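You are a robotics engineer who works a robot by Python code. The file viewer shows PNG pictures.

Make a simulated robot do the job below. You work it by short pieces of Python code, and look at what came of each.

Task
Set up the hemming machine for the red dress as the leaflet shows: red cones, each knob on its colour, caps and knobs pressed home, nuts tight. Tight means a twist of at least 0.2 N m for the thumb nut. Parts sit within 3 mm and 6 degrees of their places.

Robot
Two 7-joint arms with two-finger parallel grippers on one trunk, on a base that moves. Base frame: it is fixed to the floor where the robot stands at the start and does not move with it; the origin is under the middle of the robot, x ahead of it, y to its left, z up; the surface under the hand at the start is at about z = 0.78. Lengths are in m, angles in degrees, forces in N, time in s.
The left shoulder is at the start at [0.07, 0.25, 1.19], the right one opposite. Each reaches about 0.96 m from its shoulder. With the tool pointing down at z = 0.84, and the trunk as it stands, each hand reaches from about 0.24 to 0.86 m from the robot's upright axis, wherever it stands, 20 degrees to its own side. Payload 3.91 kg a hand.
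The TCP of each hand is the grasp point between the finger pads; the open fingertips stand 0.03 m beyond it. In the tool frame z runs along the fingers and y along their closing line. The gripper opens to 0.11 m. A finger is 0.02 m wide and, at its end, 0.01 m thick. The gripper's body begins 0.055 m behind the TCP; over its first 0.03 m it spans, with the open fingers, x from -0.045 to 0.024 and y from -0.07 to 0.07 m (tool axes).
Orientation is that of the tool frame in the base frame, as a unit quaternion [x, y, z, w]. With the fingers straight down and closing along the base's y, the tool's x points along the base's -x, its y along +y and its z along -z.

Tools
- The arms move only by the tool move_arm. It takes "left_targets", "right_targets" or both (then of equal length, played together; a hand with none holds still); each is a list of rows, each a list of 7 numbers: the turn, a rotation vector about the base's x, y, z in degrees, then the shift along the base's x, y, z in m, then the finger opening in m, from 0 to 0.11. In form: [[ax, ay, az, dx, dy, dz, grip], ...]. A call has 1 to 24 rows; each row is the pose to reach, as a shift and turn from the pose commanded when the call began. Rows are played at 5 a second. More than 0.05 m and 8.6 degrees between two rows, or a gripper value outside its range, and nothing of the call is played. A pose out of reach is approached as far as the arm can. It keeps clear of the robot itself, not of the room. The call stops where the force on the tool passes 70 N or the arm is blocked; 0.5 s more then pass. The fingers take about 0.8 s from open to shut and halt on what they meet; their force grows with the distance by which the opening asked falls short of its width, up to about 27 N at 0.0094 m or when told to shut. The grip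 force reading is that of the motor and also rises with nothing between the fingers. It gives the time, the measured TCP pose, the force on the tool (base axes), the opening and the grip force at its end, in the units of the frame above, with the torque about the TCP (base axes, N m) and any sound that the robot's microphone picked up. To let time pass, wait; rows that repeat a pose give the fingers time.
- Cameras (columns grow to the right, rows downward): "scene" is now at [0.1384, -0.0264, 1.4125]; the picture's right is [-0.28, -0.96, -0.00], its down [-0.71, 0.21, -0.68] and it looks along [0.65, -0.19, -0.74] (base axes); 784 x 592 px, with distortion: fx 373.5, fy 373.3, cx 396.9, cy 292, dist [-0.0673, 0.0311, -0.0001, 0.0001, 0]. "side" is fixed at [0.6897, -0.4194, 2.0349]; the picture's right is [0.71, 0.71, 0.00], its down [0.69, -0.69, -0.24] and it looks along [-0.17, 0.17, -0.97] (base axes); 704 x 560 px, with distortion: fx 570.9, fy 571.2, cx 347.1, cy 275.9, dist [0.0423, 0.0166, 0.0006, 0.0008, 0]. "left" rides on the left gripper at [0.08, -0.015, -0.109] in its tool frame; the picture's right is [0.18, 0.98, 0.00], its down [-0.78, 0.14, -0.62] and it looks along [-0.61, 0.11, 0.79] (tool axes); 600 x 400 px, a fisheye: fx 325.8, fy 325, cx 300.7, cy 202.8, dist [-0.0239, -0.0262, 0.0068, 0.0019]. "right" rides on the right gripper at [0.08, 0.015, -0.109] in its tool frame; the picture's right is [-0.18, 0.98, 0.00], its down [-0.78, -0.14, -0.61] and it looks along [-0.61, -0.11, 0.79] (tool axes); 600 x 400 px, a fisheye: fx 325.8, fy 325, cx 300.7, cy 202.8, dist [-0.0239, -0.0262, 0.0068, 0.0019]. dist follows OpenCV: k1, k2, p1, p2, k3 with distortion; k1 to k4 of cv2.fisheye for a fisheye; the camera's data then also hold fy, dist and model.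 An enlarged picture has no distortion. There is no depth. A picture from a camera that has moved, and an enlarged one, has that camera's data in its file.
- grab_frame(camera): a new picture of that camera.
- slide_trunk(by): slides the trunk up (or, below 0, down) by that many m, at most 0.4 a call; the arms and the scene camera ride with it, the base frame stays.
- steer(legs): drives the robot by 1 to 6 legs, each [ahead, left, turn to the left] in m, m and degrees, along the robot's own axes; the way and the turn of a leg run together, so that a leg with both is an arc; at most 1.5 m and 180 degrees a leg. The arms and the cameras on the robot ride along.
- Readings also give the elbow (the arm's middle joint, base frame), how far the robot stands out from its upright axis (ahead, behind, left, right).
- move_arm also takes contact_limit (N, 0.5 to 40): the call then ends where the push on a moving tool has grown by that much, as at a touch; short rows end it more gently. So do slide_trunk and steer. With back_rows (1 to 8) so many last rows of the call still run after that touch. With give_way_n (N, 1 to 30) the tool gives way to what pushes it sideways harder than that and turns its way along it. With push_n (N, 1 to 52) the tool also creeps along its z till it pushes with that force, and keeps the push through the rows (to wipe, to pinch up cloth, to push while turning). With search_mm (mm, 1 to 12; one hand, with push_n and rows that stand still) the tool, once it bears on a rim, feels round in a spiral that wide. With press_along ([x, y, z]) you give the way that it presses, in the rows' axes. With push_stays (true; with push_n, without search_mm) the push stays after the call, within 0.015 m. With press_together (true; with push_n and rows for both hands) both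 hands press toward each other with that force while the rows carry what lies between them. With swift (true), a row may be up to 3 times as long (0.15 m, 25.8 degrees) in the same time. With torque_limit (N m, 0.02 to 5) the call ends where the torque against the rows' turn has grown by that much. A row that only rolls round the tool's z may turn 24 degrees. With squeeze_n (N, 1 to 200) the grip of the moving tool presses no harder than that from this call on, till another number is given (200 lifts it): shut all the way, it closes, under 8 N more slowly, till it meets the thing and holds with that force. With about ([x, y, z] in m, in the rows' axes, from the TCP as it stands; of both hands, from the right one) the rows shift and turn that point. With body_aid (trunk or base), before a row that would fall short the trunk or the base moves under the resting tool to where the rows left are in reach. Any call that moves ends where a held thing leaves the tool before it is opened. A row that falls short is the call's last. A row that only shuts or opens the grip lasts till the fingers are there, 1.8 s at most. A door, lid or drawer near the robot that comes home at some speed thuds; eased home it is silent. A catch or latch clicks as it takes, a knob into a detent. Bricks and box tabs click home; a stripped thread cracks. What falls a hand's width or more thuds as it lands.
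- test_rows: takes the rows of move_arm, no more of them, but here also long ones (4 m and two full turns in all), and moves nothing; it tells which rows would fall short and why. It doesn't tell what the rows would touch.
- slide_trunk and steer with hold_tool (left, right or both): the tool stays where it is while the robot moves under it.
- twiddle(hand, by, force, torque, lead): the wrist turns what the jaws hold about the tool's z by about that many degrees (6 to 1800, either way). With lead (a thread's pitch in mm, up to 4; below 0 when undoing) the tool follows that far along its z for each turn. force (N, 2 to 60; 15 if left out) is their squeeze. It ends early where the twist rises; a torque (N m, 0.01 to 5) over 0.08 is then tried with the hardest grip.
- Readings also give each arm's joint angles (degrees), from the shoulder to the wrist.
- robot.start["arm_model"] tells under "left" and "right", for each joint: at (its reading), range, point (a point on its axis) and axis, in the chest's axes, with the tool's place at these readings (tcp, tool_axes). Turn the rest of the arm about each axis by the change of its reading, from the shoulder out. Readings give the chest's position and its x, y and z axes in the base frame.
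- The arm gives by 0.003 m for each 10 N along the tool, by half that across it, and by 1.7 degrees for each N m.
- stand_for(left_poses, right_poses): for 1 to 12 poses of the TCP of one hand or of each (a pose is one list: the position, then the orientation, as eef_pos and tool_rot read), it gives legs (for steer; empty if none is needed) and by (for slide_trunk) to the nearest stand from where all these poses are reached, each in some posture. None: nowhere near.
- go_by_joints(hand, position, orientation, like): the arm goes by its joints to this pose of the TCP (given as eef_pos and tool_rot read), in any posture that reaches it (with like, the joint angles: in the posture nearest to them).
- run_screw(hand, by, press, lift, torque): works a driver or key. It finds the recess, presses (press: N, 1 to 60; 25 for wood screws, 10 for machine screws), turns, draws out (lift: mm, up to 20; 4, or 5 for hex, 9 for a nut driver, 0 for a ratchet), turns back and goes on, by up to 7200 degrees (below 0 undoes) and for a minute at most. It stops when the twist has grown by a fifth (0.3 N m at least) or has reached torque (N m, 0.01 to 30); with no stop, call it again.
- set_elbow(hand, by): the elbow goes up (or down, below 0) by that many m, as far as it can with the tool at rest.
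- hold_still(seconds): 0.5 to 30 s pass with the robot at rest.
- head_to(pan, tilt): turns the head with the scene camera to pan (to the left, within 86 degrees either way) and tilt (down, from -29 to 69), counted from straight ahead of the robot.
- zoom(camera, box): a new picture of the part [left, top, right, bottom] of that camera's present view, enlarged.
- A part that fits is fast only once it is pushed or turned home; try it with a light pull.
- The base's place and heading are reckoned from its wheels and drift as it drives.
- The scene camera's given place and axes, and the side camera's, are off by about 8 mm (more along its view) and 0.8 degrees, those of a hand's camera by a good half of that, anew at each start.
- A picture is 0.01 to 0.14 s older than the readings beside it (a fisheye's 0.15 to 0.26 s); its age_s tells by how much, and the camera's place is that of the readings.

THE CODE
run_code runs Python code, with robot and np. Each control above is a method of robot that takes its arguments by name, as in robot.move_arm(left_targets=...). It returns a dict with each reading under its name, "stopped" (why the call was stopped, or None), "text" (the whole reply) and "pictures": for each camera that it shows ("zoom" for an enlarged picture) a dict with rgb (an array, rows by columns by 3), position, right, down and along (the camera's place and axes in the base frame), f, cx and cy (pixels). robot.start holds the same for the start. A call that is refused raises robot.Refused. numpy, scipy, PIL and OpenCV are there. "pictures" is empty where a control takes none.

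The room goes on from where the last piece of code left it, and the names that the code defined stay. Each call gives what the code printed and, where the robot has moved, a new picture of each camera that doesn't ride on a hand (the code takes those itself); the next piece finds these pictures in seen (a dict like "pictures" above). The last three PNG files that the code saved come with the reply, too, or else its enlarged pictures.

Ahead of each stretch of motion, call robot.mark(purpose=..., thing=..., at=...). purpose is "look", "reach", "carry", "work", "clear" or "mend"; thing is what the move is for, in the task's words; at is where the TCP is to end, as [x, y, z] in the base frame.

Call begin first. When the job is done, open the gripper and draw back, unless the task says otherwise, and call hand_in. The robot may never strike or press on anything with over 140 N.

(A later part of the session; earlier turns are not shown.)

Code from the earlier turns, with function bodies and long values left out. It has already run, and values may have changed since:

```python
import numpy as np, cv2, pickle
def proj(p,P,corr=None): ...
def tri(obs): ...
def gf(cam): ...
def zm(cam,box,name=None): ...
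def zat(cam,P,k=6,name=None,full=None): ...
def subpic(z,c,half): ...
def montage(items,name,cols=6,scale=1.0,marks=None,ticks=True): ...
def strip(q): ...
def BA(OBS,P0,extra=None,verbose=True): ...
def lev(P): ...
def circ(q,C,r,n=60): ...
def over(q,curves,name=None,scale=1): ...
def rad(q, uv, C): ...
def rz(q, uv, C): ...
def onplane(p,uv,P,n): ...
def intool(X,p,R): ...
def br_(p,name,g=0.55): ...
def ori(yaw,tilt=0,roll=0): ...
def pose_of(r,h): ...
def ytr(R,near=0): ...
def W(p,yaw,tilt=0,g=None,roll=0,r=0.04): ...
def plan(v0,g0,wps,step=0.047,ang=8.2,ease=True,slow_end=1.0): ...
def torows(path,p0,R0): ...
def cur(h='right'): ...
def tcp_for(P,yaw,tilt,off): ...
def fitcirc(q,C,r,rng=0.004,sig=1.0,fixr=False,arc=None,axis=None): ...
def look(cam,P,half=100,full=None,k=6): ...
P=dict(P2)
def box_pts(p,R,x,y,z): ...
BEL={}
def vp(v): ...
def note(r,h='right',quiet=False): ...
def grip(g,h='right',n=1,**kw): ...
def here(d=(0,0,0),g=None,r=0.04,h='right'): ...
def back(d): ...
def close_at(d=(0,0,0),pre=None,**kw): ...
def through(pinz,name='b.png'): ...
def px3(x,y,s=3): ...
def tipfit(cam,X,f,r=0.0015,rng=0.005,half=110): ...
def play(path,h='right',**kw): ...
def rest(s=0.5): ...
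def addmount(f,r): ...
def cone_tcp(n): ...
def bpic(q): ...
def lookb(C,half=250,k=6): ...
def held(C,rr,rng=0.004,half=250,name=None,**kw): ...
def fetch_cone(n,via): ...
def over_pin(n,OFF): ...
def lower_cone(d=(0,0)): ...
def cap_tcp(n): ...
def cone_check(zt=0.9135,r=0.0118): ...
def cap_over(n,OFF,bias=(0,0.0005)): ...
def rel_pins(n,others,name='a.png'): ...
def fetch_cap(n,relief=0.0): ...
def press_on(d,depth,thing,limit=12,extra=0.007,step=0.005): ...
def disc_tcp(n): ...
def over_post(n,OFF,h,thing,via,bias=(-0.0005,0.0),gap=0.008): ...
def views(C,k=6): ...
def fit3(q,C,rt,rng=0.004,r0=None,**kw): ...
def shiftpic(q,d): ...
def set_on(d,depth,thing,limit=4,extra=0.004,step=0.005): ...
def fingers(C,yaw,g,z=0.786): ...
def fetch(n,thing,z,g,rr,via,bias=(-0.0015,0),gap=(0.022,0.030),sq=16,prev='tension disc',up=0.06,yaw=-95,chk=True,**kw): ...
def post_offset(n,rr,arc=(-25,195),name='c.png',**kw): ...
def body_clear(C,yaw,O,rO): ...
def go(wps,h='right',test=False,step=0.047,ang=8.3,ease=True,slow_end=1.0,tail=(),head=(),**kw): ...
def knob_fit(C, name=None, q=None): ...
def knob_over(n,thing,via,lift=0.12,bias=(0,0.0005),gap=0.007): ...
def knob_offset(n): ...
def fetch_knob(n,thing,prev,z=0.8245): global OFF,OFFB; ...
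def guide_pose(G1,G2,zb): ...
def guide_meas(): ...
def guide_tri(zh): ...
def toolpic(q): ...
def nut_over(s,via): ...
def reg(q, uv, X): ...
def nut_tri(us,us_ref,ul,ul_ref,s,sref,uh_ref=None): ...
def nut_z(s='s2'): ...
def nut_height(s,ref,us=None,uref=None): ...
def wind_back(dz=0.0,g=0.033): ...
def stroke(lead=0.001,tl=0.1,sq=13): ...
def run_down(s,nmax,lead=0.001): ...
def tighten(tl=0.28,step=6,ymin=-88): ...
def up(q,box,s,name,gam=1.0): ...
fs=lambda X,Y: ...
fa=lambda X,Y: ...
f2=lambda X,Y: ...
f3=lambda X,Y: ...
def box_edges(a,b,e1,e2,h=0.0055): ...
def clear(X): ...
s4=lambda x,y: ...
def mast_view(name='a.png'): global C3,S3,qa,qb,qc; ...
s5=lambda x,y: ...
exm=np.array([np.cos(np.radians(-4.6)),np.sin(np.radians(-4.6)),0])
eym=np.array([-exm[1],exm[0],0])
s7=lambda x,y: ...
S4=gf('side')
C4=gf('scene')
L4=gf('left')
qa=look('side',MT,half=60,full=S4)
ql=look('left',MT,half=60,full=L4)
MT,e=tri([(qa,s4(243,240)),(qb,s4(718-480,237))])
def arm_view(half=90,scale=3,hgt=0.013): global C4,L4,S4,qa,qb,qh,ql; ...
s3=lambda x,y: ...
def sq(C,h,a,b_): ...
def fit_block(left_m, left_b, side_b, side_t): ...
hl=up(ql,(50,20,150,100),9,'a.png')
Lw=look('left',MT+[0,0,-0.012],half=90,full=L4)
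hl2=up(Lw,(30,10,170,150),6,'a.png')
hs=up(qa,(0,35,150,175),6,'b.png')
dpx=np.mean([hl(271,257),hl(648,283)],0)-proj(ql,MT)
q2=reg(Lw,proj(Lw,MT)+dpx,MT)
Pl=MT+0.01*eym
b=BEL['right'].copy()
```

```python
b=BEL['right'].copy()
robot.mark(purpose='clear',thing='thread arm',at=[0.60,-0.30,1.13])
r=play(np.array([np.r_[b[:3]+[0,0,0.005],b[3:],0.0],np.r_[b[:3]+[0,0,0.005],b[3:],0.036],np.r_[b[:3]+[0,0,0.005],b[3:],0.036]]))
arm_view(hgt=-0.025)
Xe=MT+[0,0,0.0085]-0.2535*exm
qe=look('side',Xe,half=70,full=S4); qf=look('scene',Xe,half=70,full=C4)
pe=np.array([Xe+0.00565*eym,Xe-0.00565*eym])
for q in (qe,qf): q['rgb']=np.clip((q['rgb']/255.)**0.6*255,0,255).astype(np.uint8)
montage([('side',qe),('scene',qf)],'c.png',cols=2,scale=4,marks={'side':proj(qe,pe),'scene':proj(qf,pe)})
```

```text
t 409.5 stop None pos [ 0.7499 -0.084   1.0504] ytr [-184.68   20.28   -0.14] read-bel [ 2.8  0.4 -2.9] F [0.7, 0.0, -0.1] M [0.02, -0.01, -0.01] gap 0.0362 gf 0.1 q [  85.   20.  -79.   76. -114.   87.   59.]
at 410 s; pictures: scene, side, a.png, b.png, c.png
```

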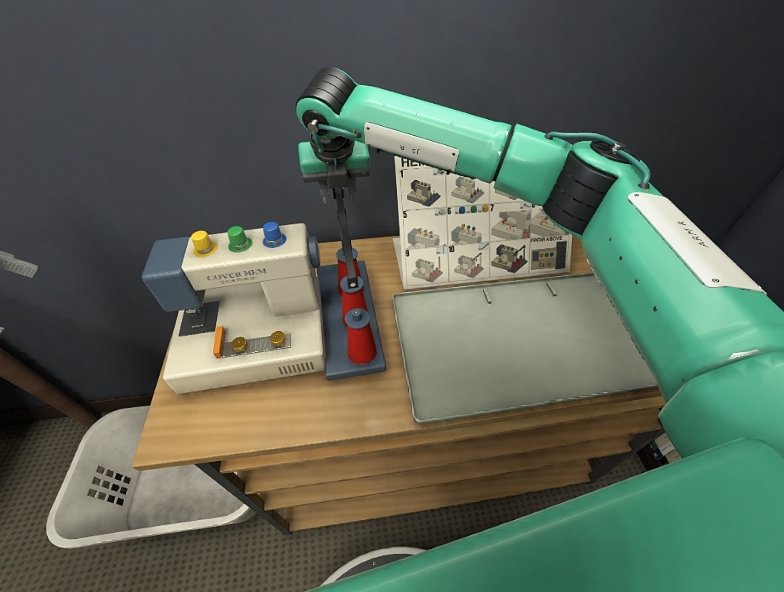

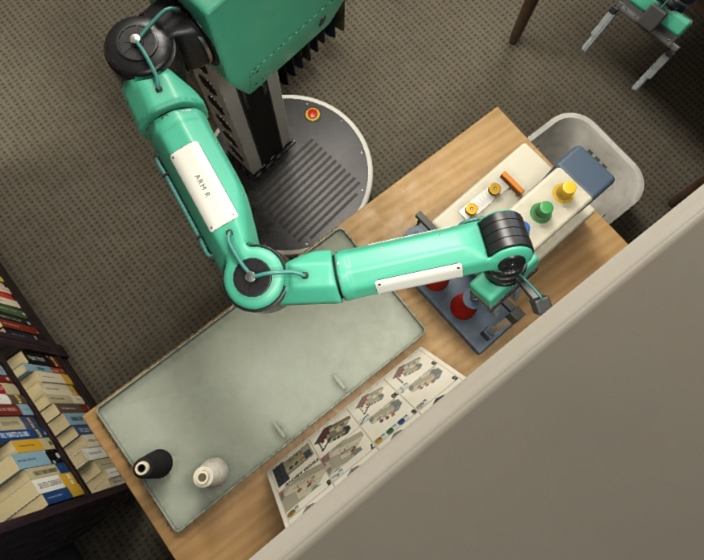

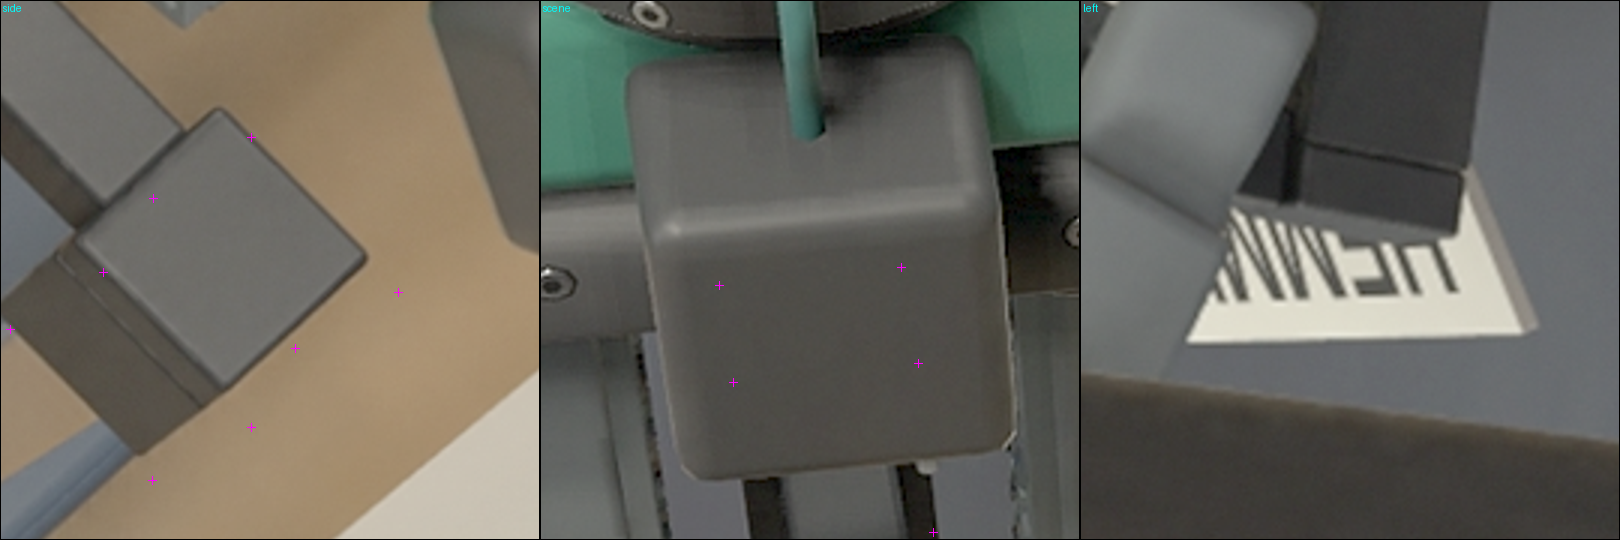

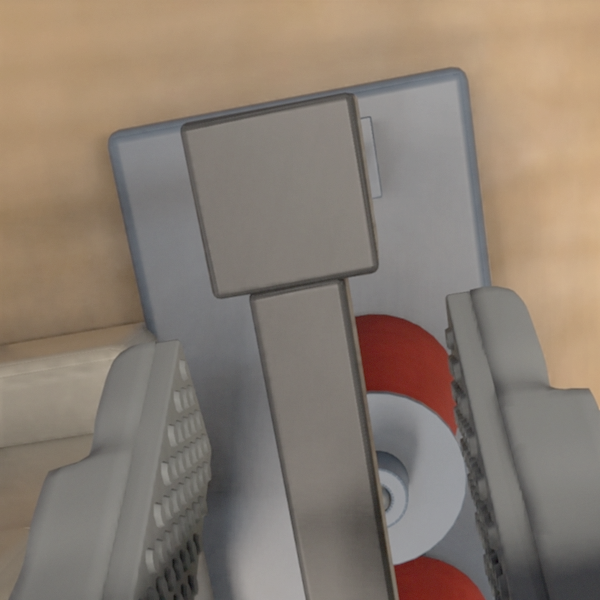

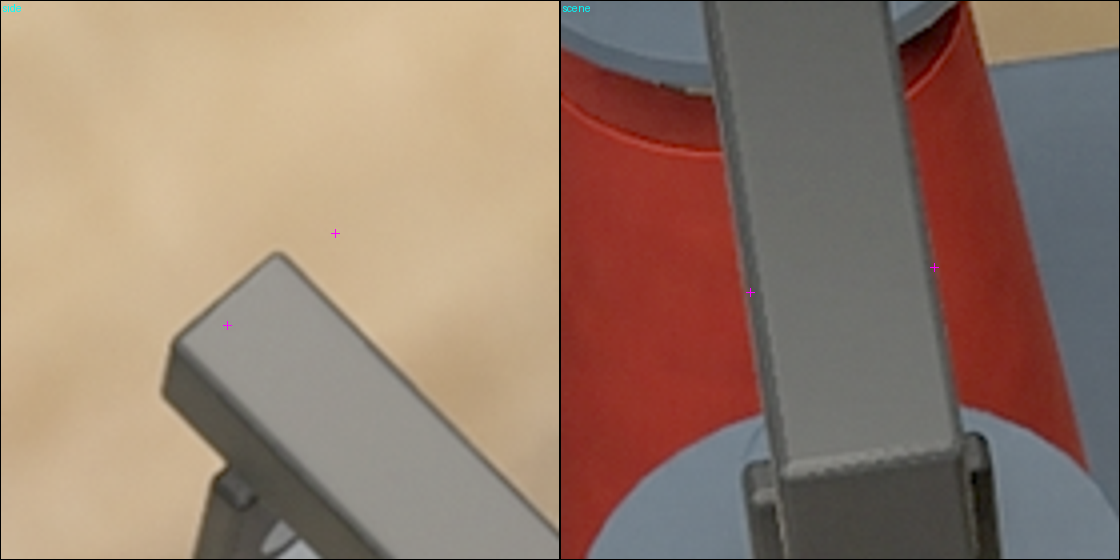

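```python
b=BEL['right'].copy()
robot.mark(purpose='clear',thing='thread arm',at=[0.52,-0.36,1.10])
wp=[W(b[:3]+[-0.012,0,0.075],b[3],b[4],0.04,r=0.025),W([0.52,-0.36,1.10],-150,12,0.09)]
go(wp,test=True)
r=go(wp,tail=[None])
S5=gf('side'); C5=gf('scene'); L5=gf('left')
za=zat('scene',[0.66,0.04,0.92],k=2.6,name='a.png',full=C5); zb_=zat('side',[0.66,0.03,0.93],k=2.8,name='b.png',full=S5)
zl=zm('left',[220,40,440,260],'c.png')
```

```text
11 rows: every row is in reach
t 413.2 stop None pos [ 0.5214 -0.3592  1.0977] ytr [-149.93   12.4    -0.12] read-bel [ 1.4  0.8 -2.3] F [0.9, 0.1, 0.3] M [-0.01, 0.02, 0.0] gap 0.0905 gf 0.1 q [ 80.  71. -67. 117. -90.  92.  15.]
at 413 s; pictures: scene, side, a.png, b.png, c.png
```

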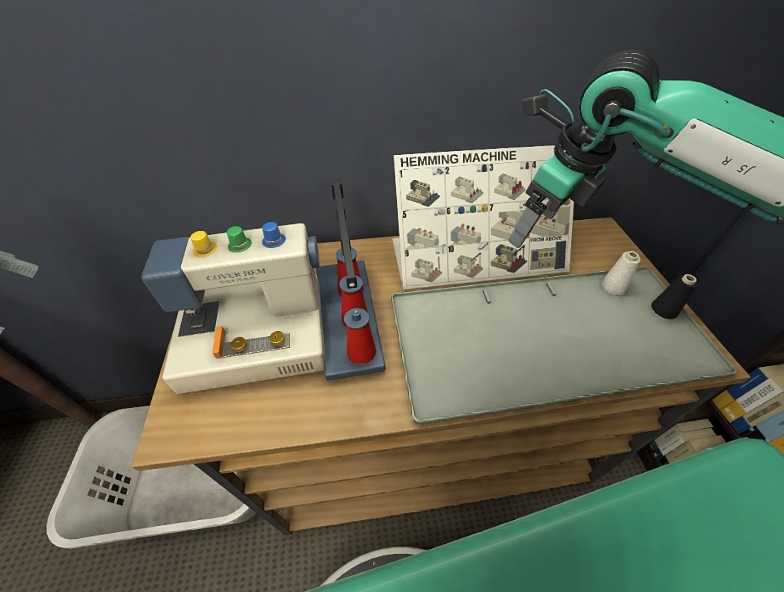

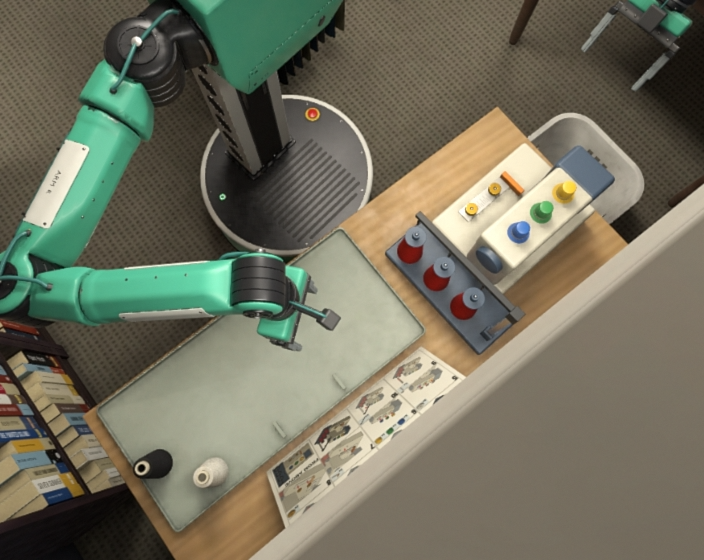

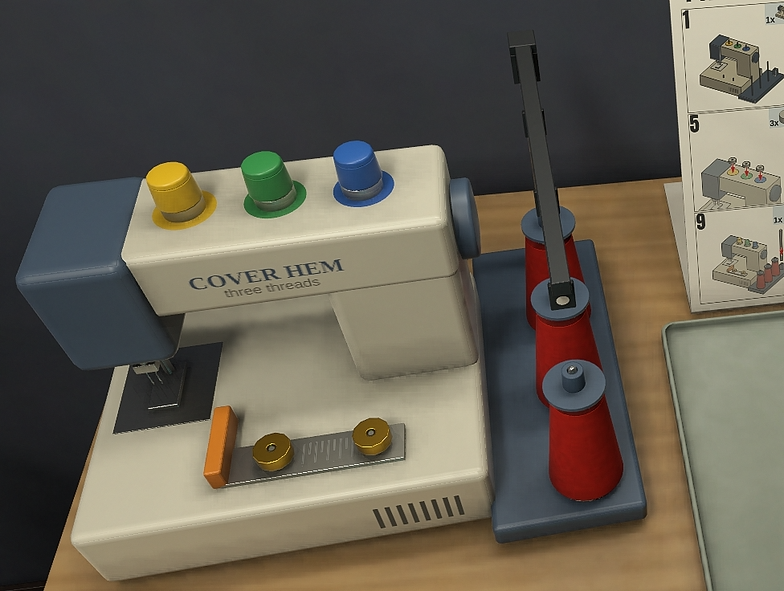

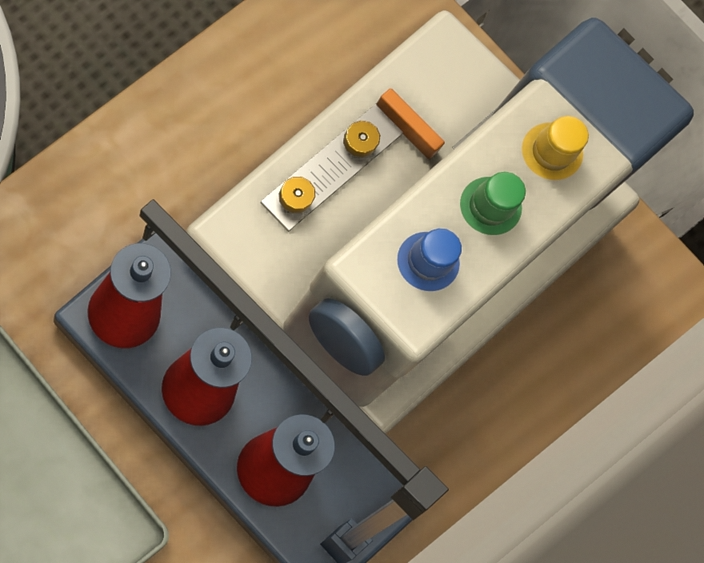

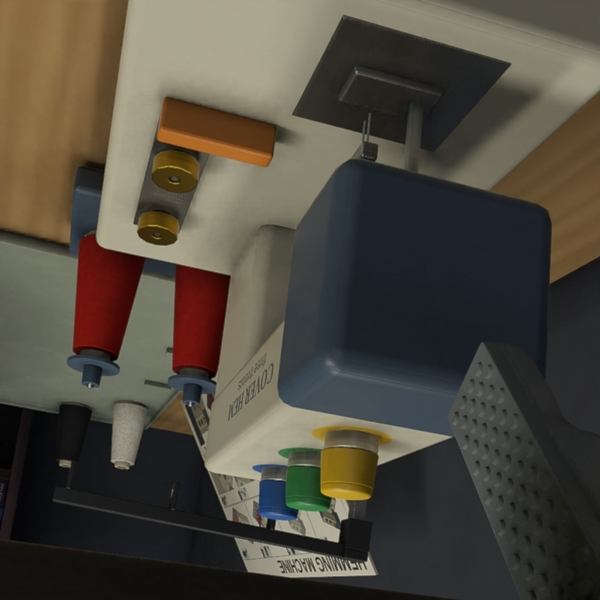

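```python
Xe=MT+[0,0,-0.003]-0.2575*exm; Xk=MT+[-0.004,0,0.006]
items=[('side_end',look('side',Xe,half=70,full=S5)),('scene_end',look('scene',Xe,half=70,full=C5)),('side_blk',look('side',Xk,half=70,full=S5)),('scene_blk',look('scene',Xk,half=70,full=C5))]
for _,q in items: q['rgb']=np.clip((q['rgb']/255.)**0.55*255,0,255).astype(np.uint8)
montage(items,'a.png',cols=2,scale=4)
zf=zm('scene',[480,225,580,285],'b.png')
it2=[(k,look(c,P[k],half=60,full=f)) for c,f in (('scene',C5),('side',S5)) for k in ('s1','s2','black','white')]
it2=[(k+str(i//4),q) for i,(k,q) in enumerate(it2)]
montage(it2,'c.png',cols=4,scale=3,marks={k:proj(q,P[k[:-1]]) for k,q in it2})
```

```text
at 413 s; pictures: a.png, b.png, c.png
```

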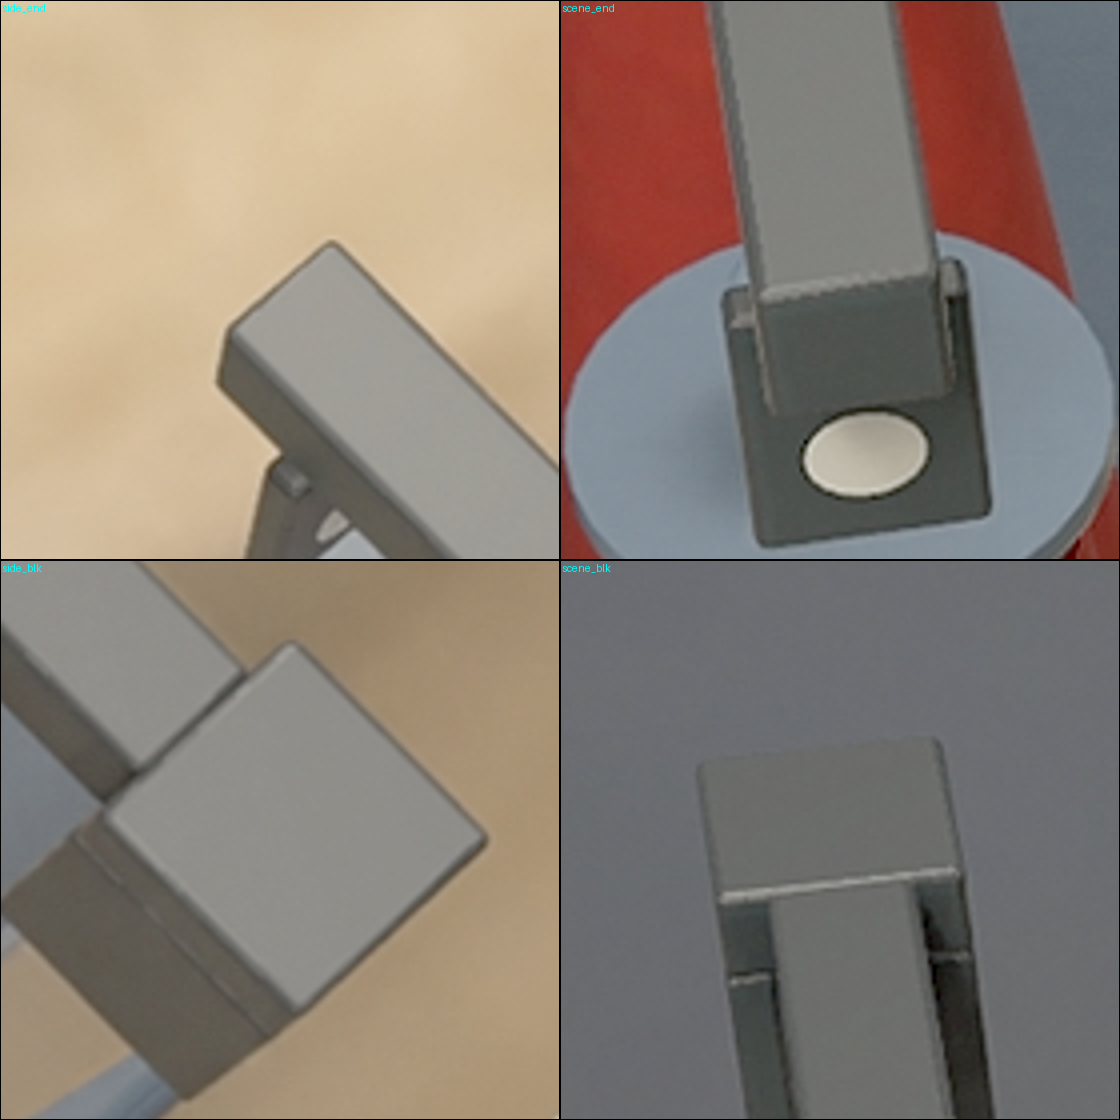

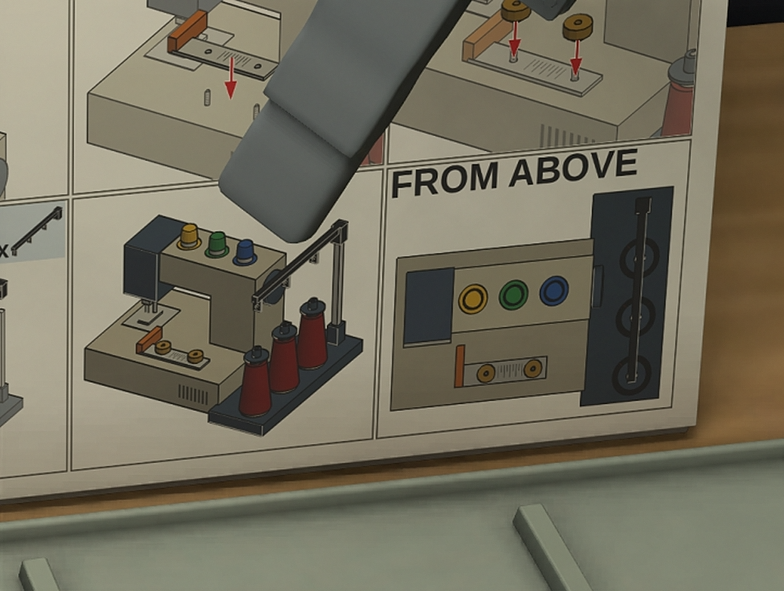

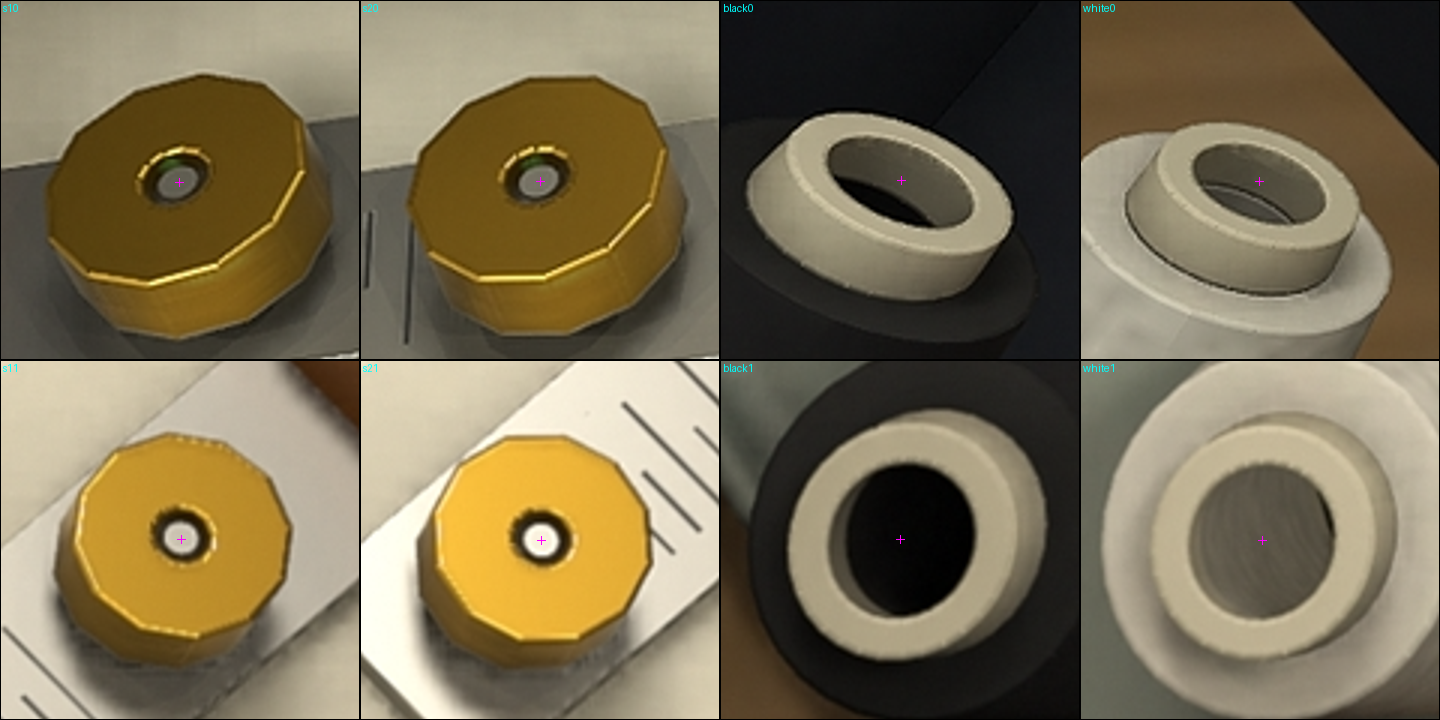

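```python
I=dict(items)
Ea,e=tri([(I['side_end'],s4(333,237)),(I['scene_end'],s4(750-560,297))]); print(Ea,e)
Eb,e=tri([(I['side_end'],s4(226,328)),(I['scene_end'],s4(939-560,272))]); print(Eb,e)
pr=[((293,637),(716,897)),((491,839),(696,760)),((300,1018),(940,735)),((100,815),(963,870))]
K=np.array([tri([(I['side_blk'],s4(a[0],a[1]-560)),(I['scene_blk'],s4(c[0]-560,c[1]-560))])[0] for a,c in pr]); Kc=K.mean(0); print(K,(Kc-MT)*1000)
d=(Ea+Eb)/2-Kc; print('len',np.linalg.norm(d),'heading',np.degrees(np.arctan2(-d[1],-d[0])),'droop',np.degrees(np.arcsin(d[2]/np.linalg.norm(d))))
ax=np.cross(d/np.linalg.norm(d),eym); ax*=np.sign(ax[2]); mt=Kc-ax*0.008; print('mast top',(mt-MT)*1000,'lean',np.degrees(np.linalg.norm((mt-MT)[:2])/0.228))
```

```text
[ 0.531  -0.0615  1.0324] [np.float64(0.2), np.float64(0.2)]
[ 0.5301 -0.0731  1.0325] [np.float64(0.1), np.float64(0.1)]
[[ 0.774  -0.0764  1.0436]
 [ 0.794  -0.078   1.0443]
 [ 0.7925 -0.0979  1.0443]
 [ 0.7725 -0.0964  1.0437]] [-4.1101  0.643   8.5792]
len 0.25374248704354535 heading -4.4962673098282036 droop -2.61675473803145
mast top [-3.746   0.6137  0.5875] lean 0.9539148457171934
at 413 s; pictures: none, as the robot has not moved
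```

Request:
hand_in()

```text
Handed in.
```

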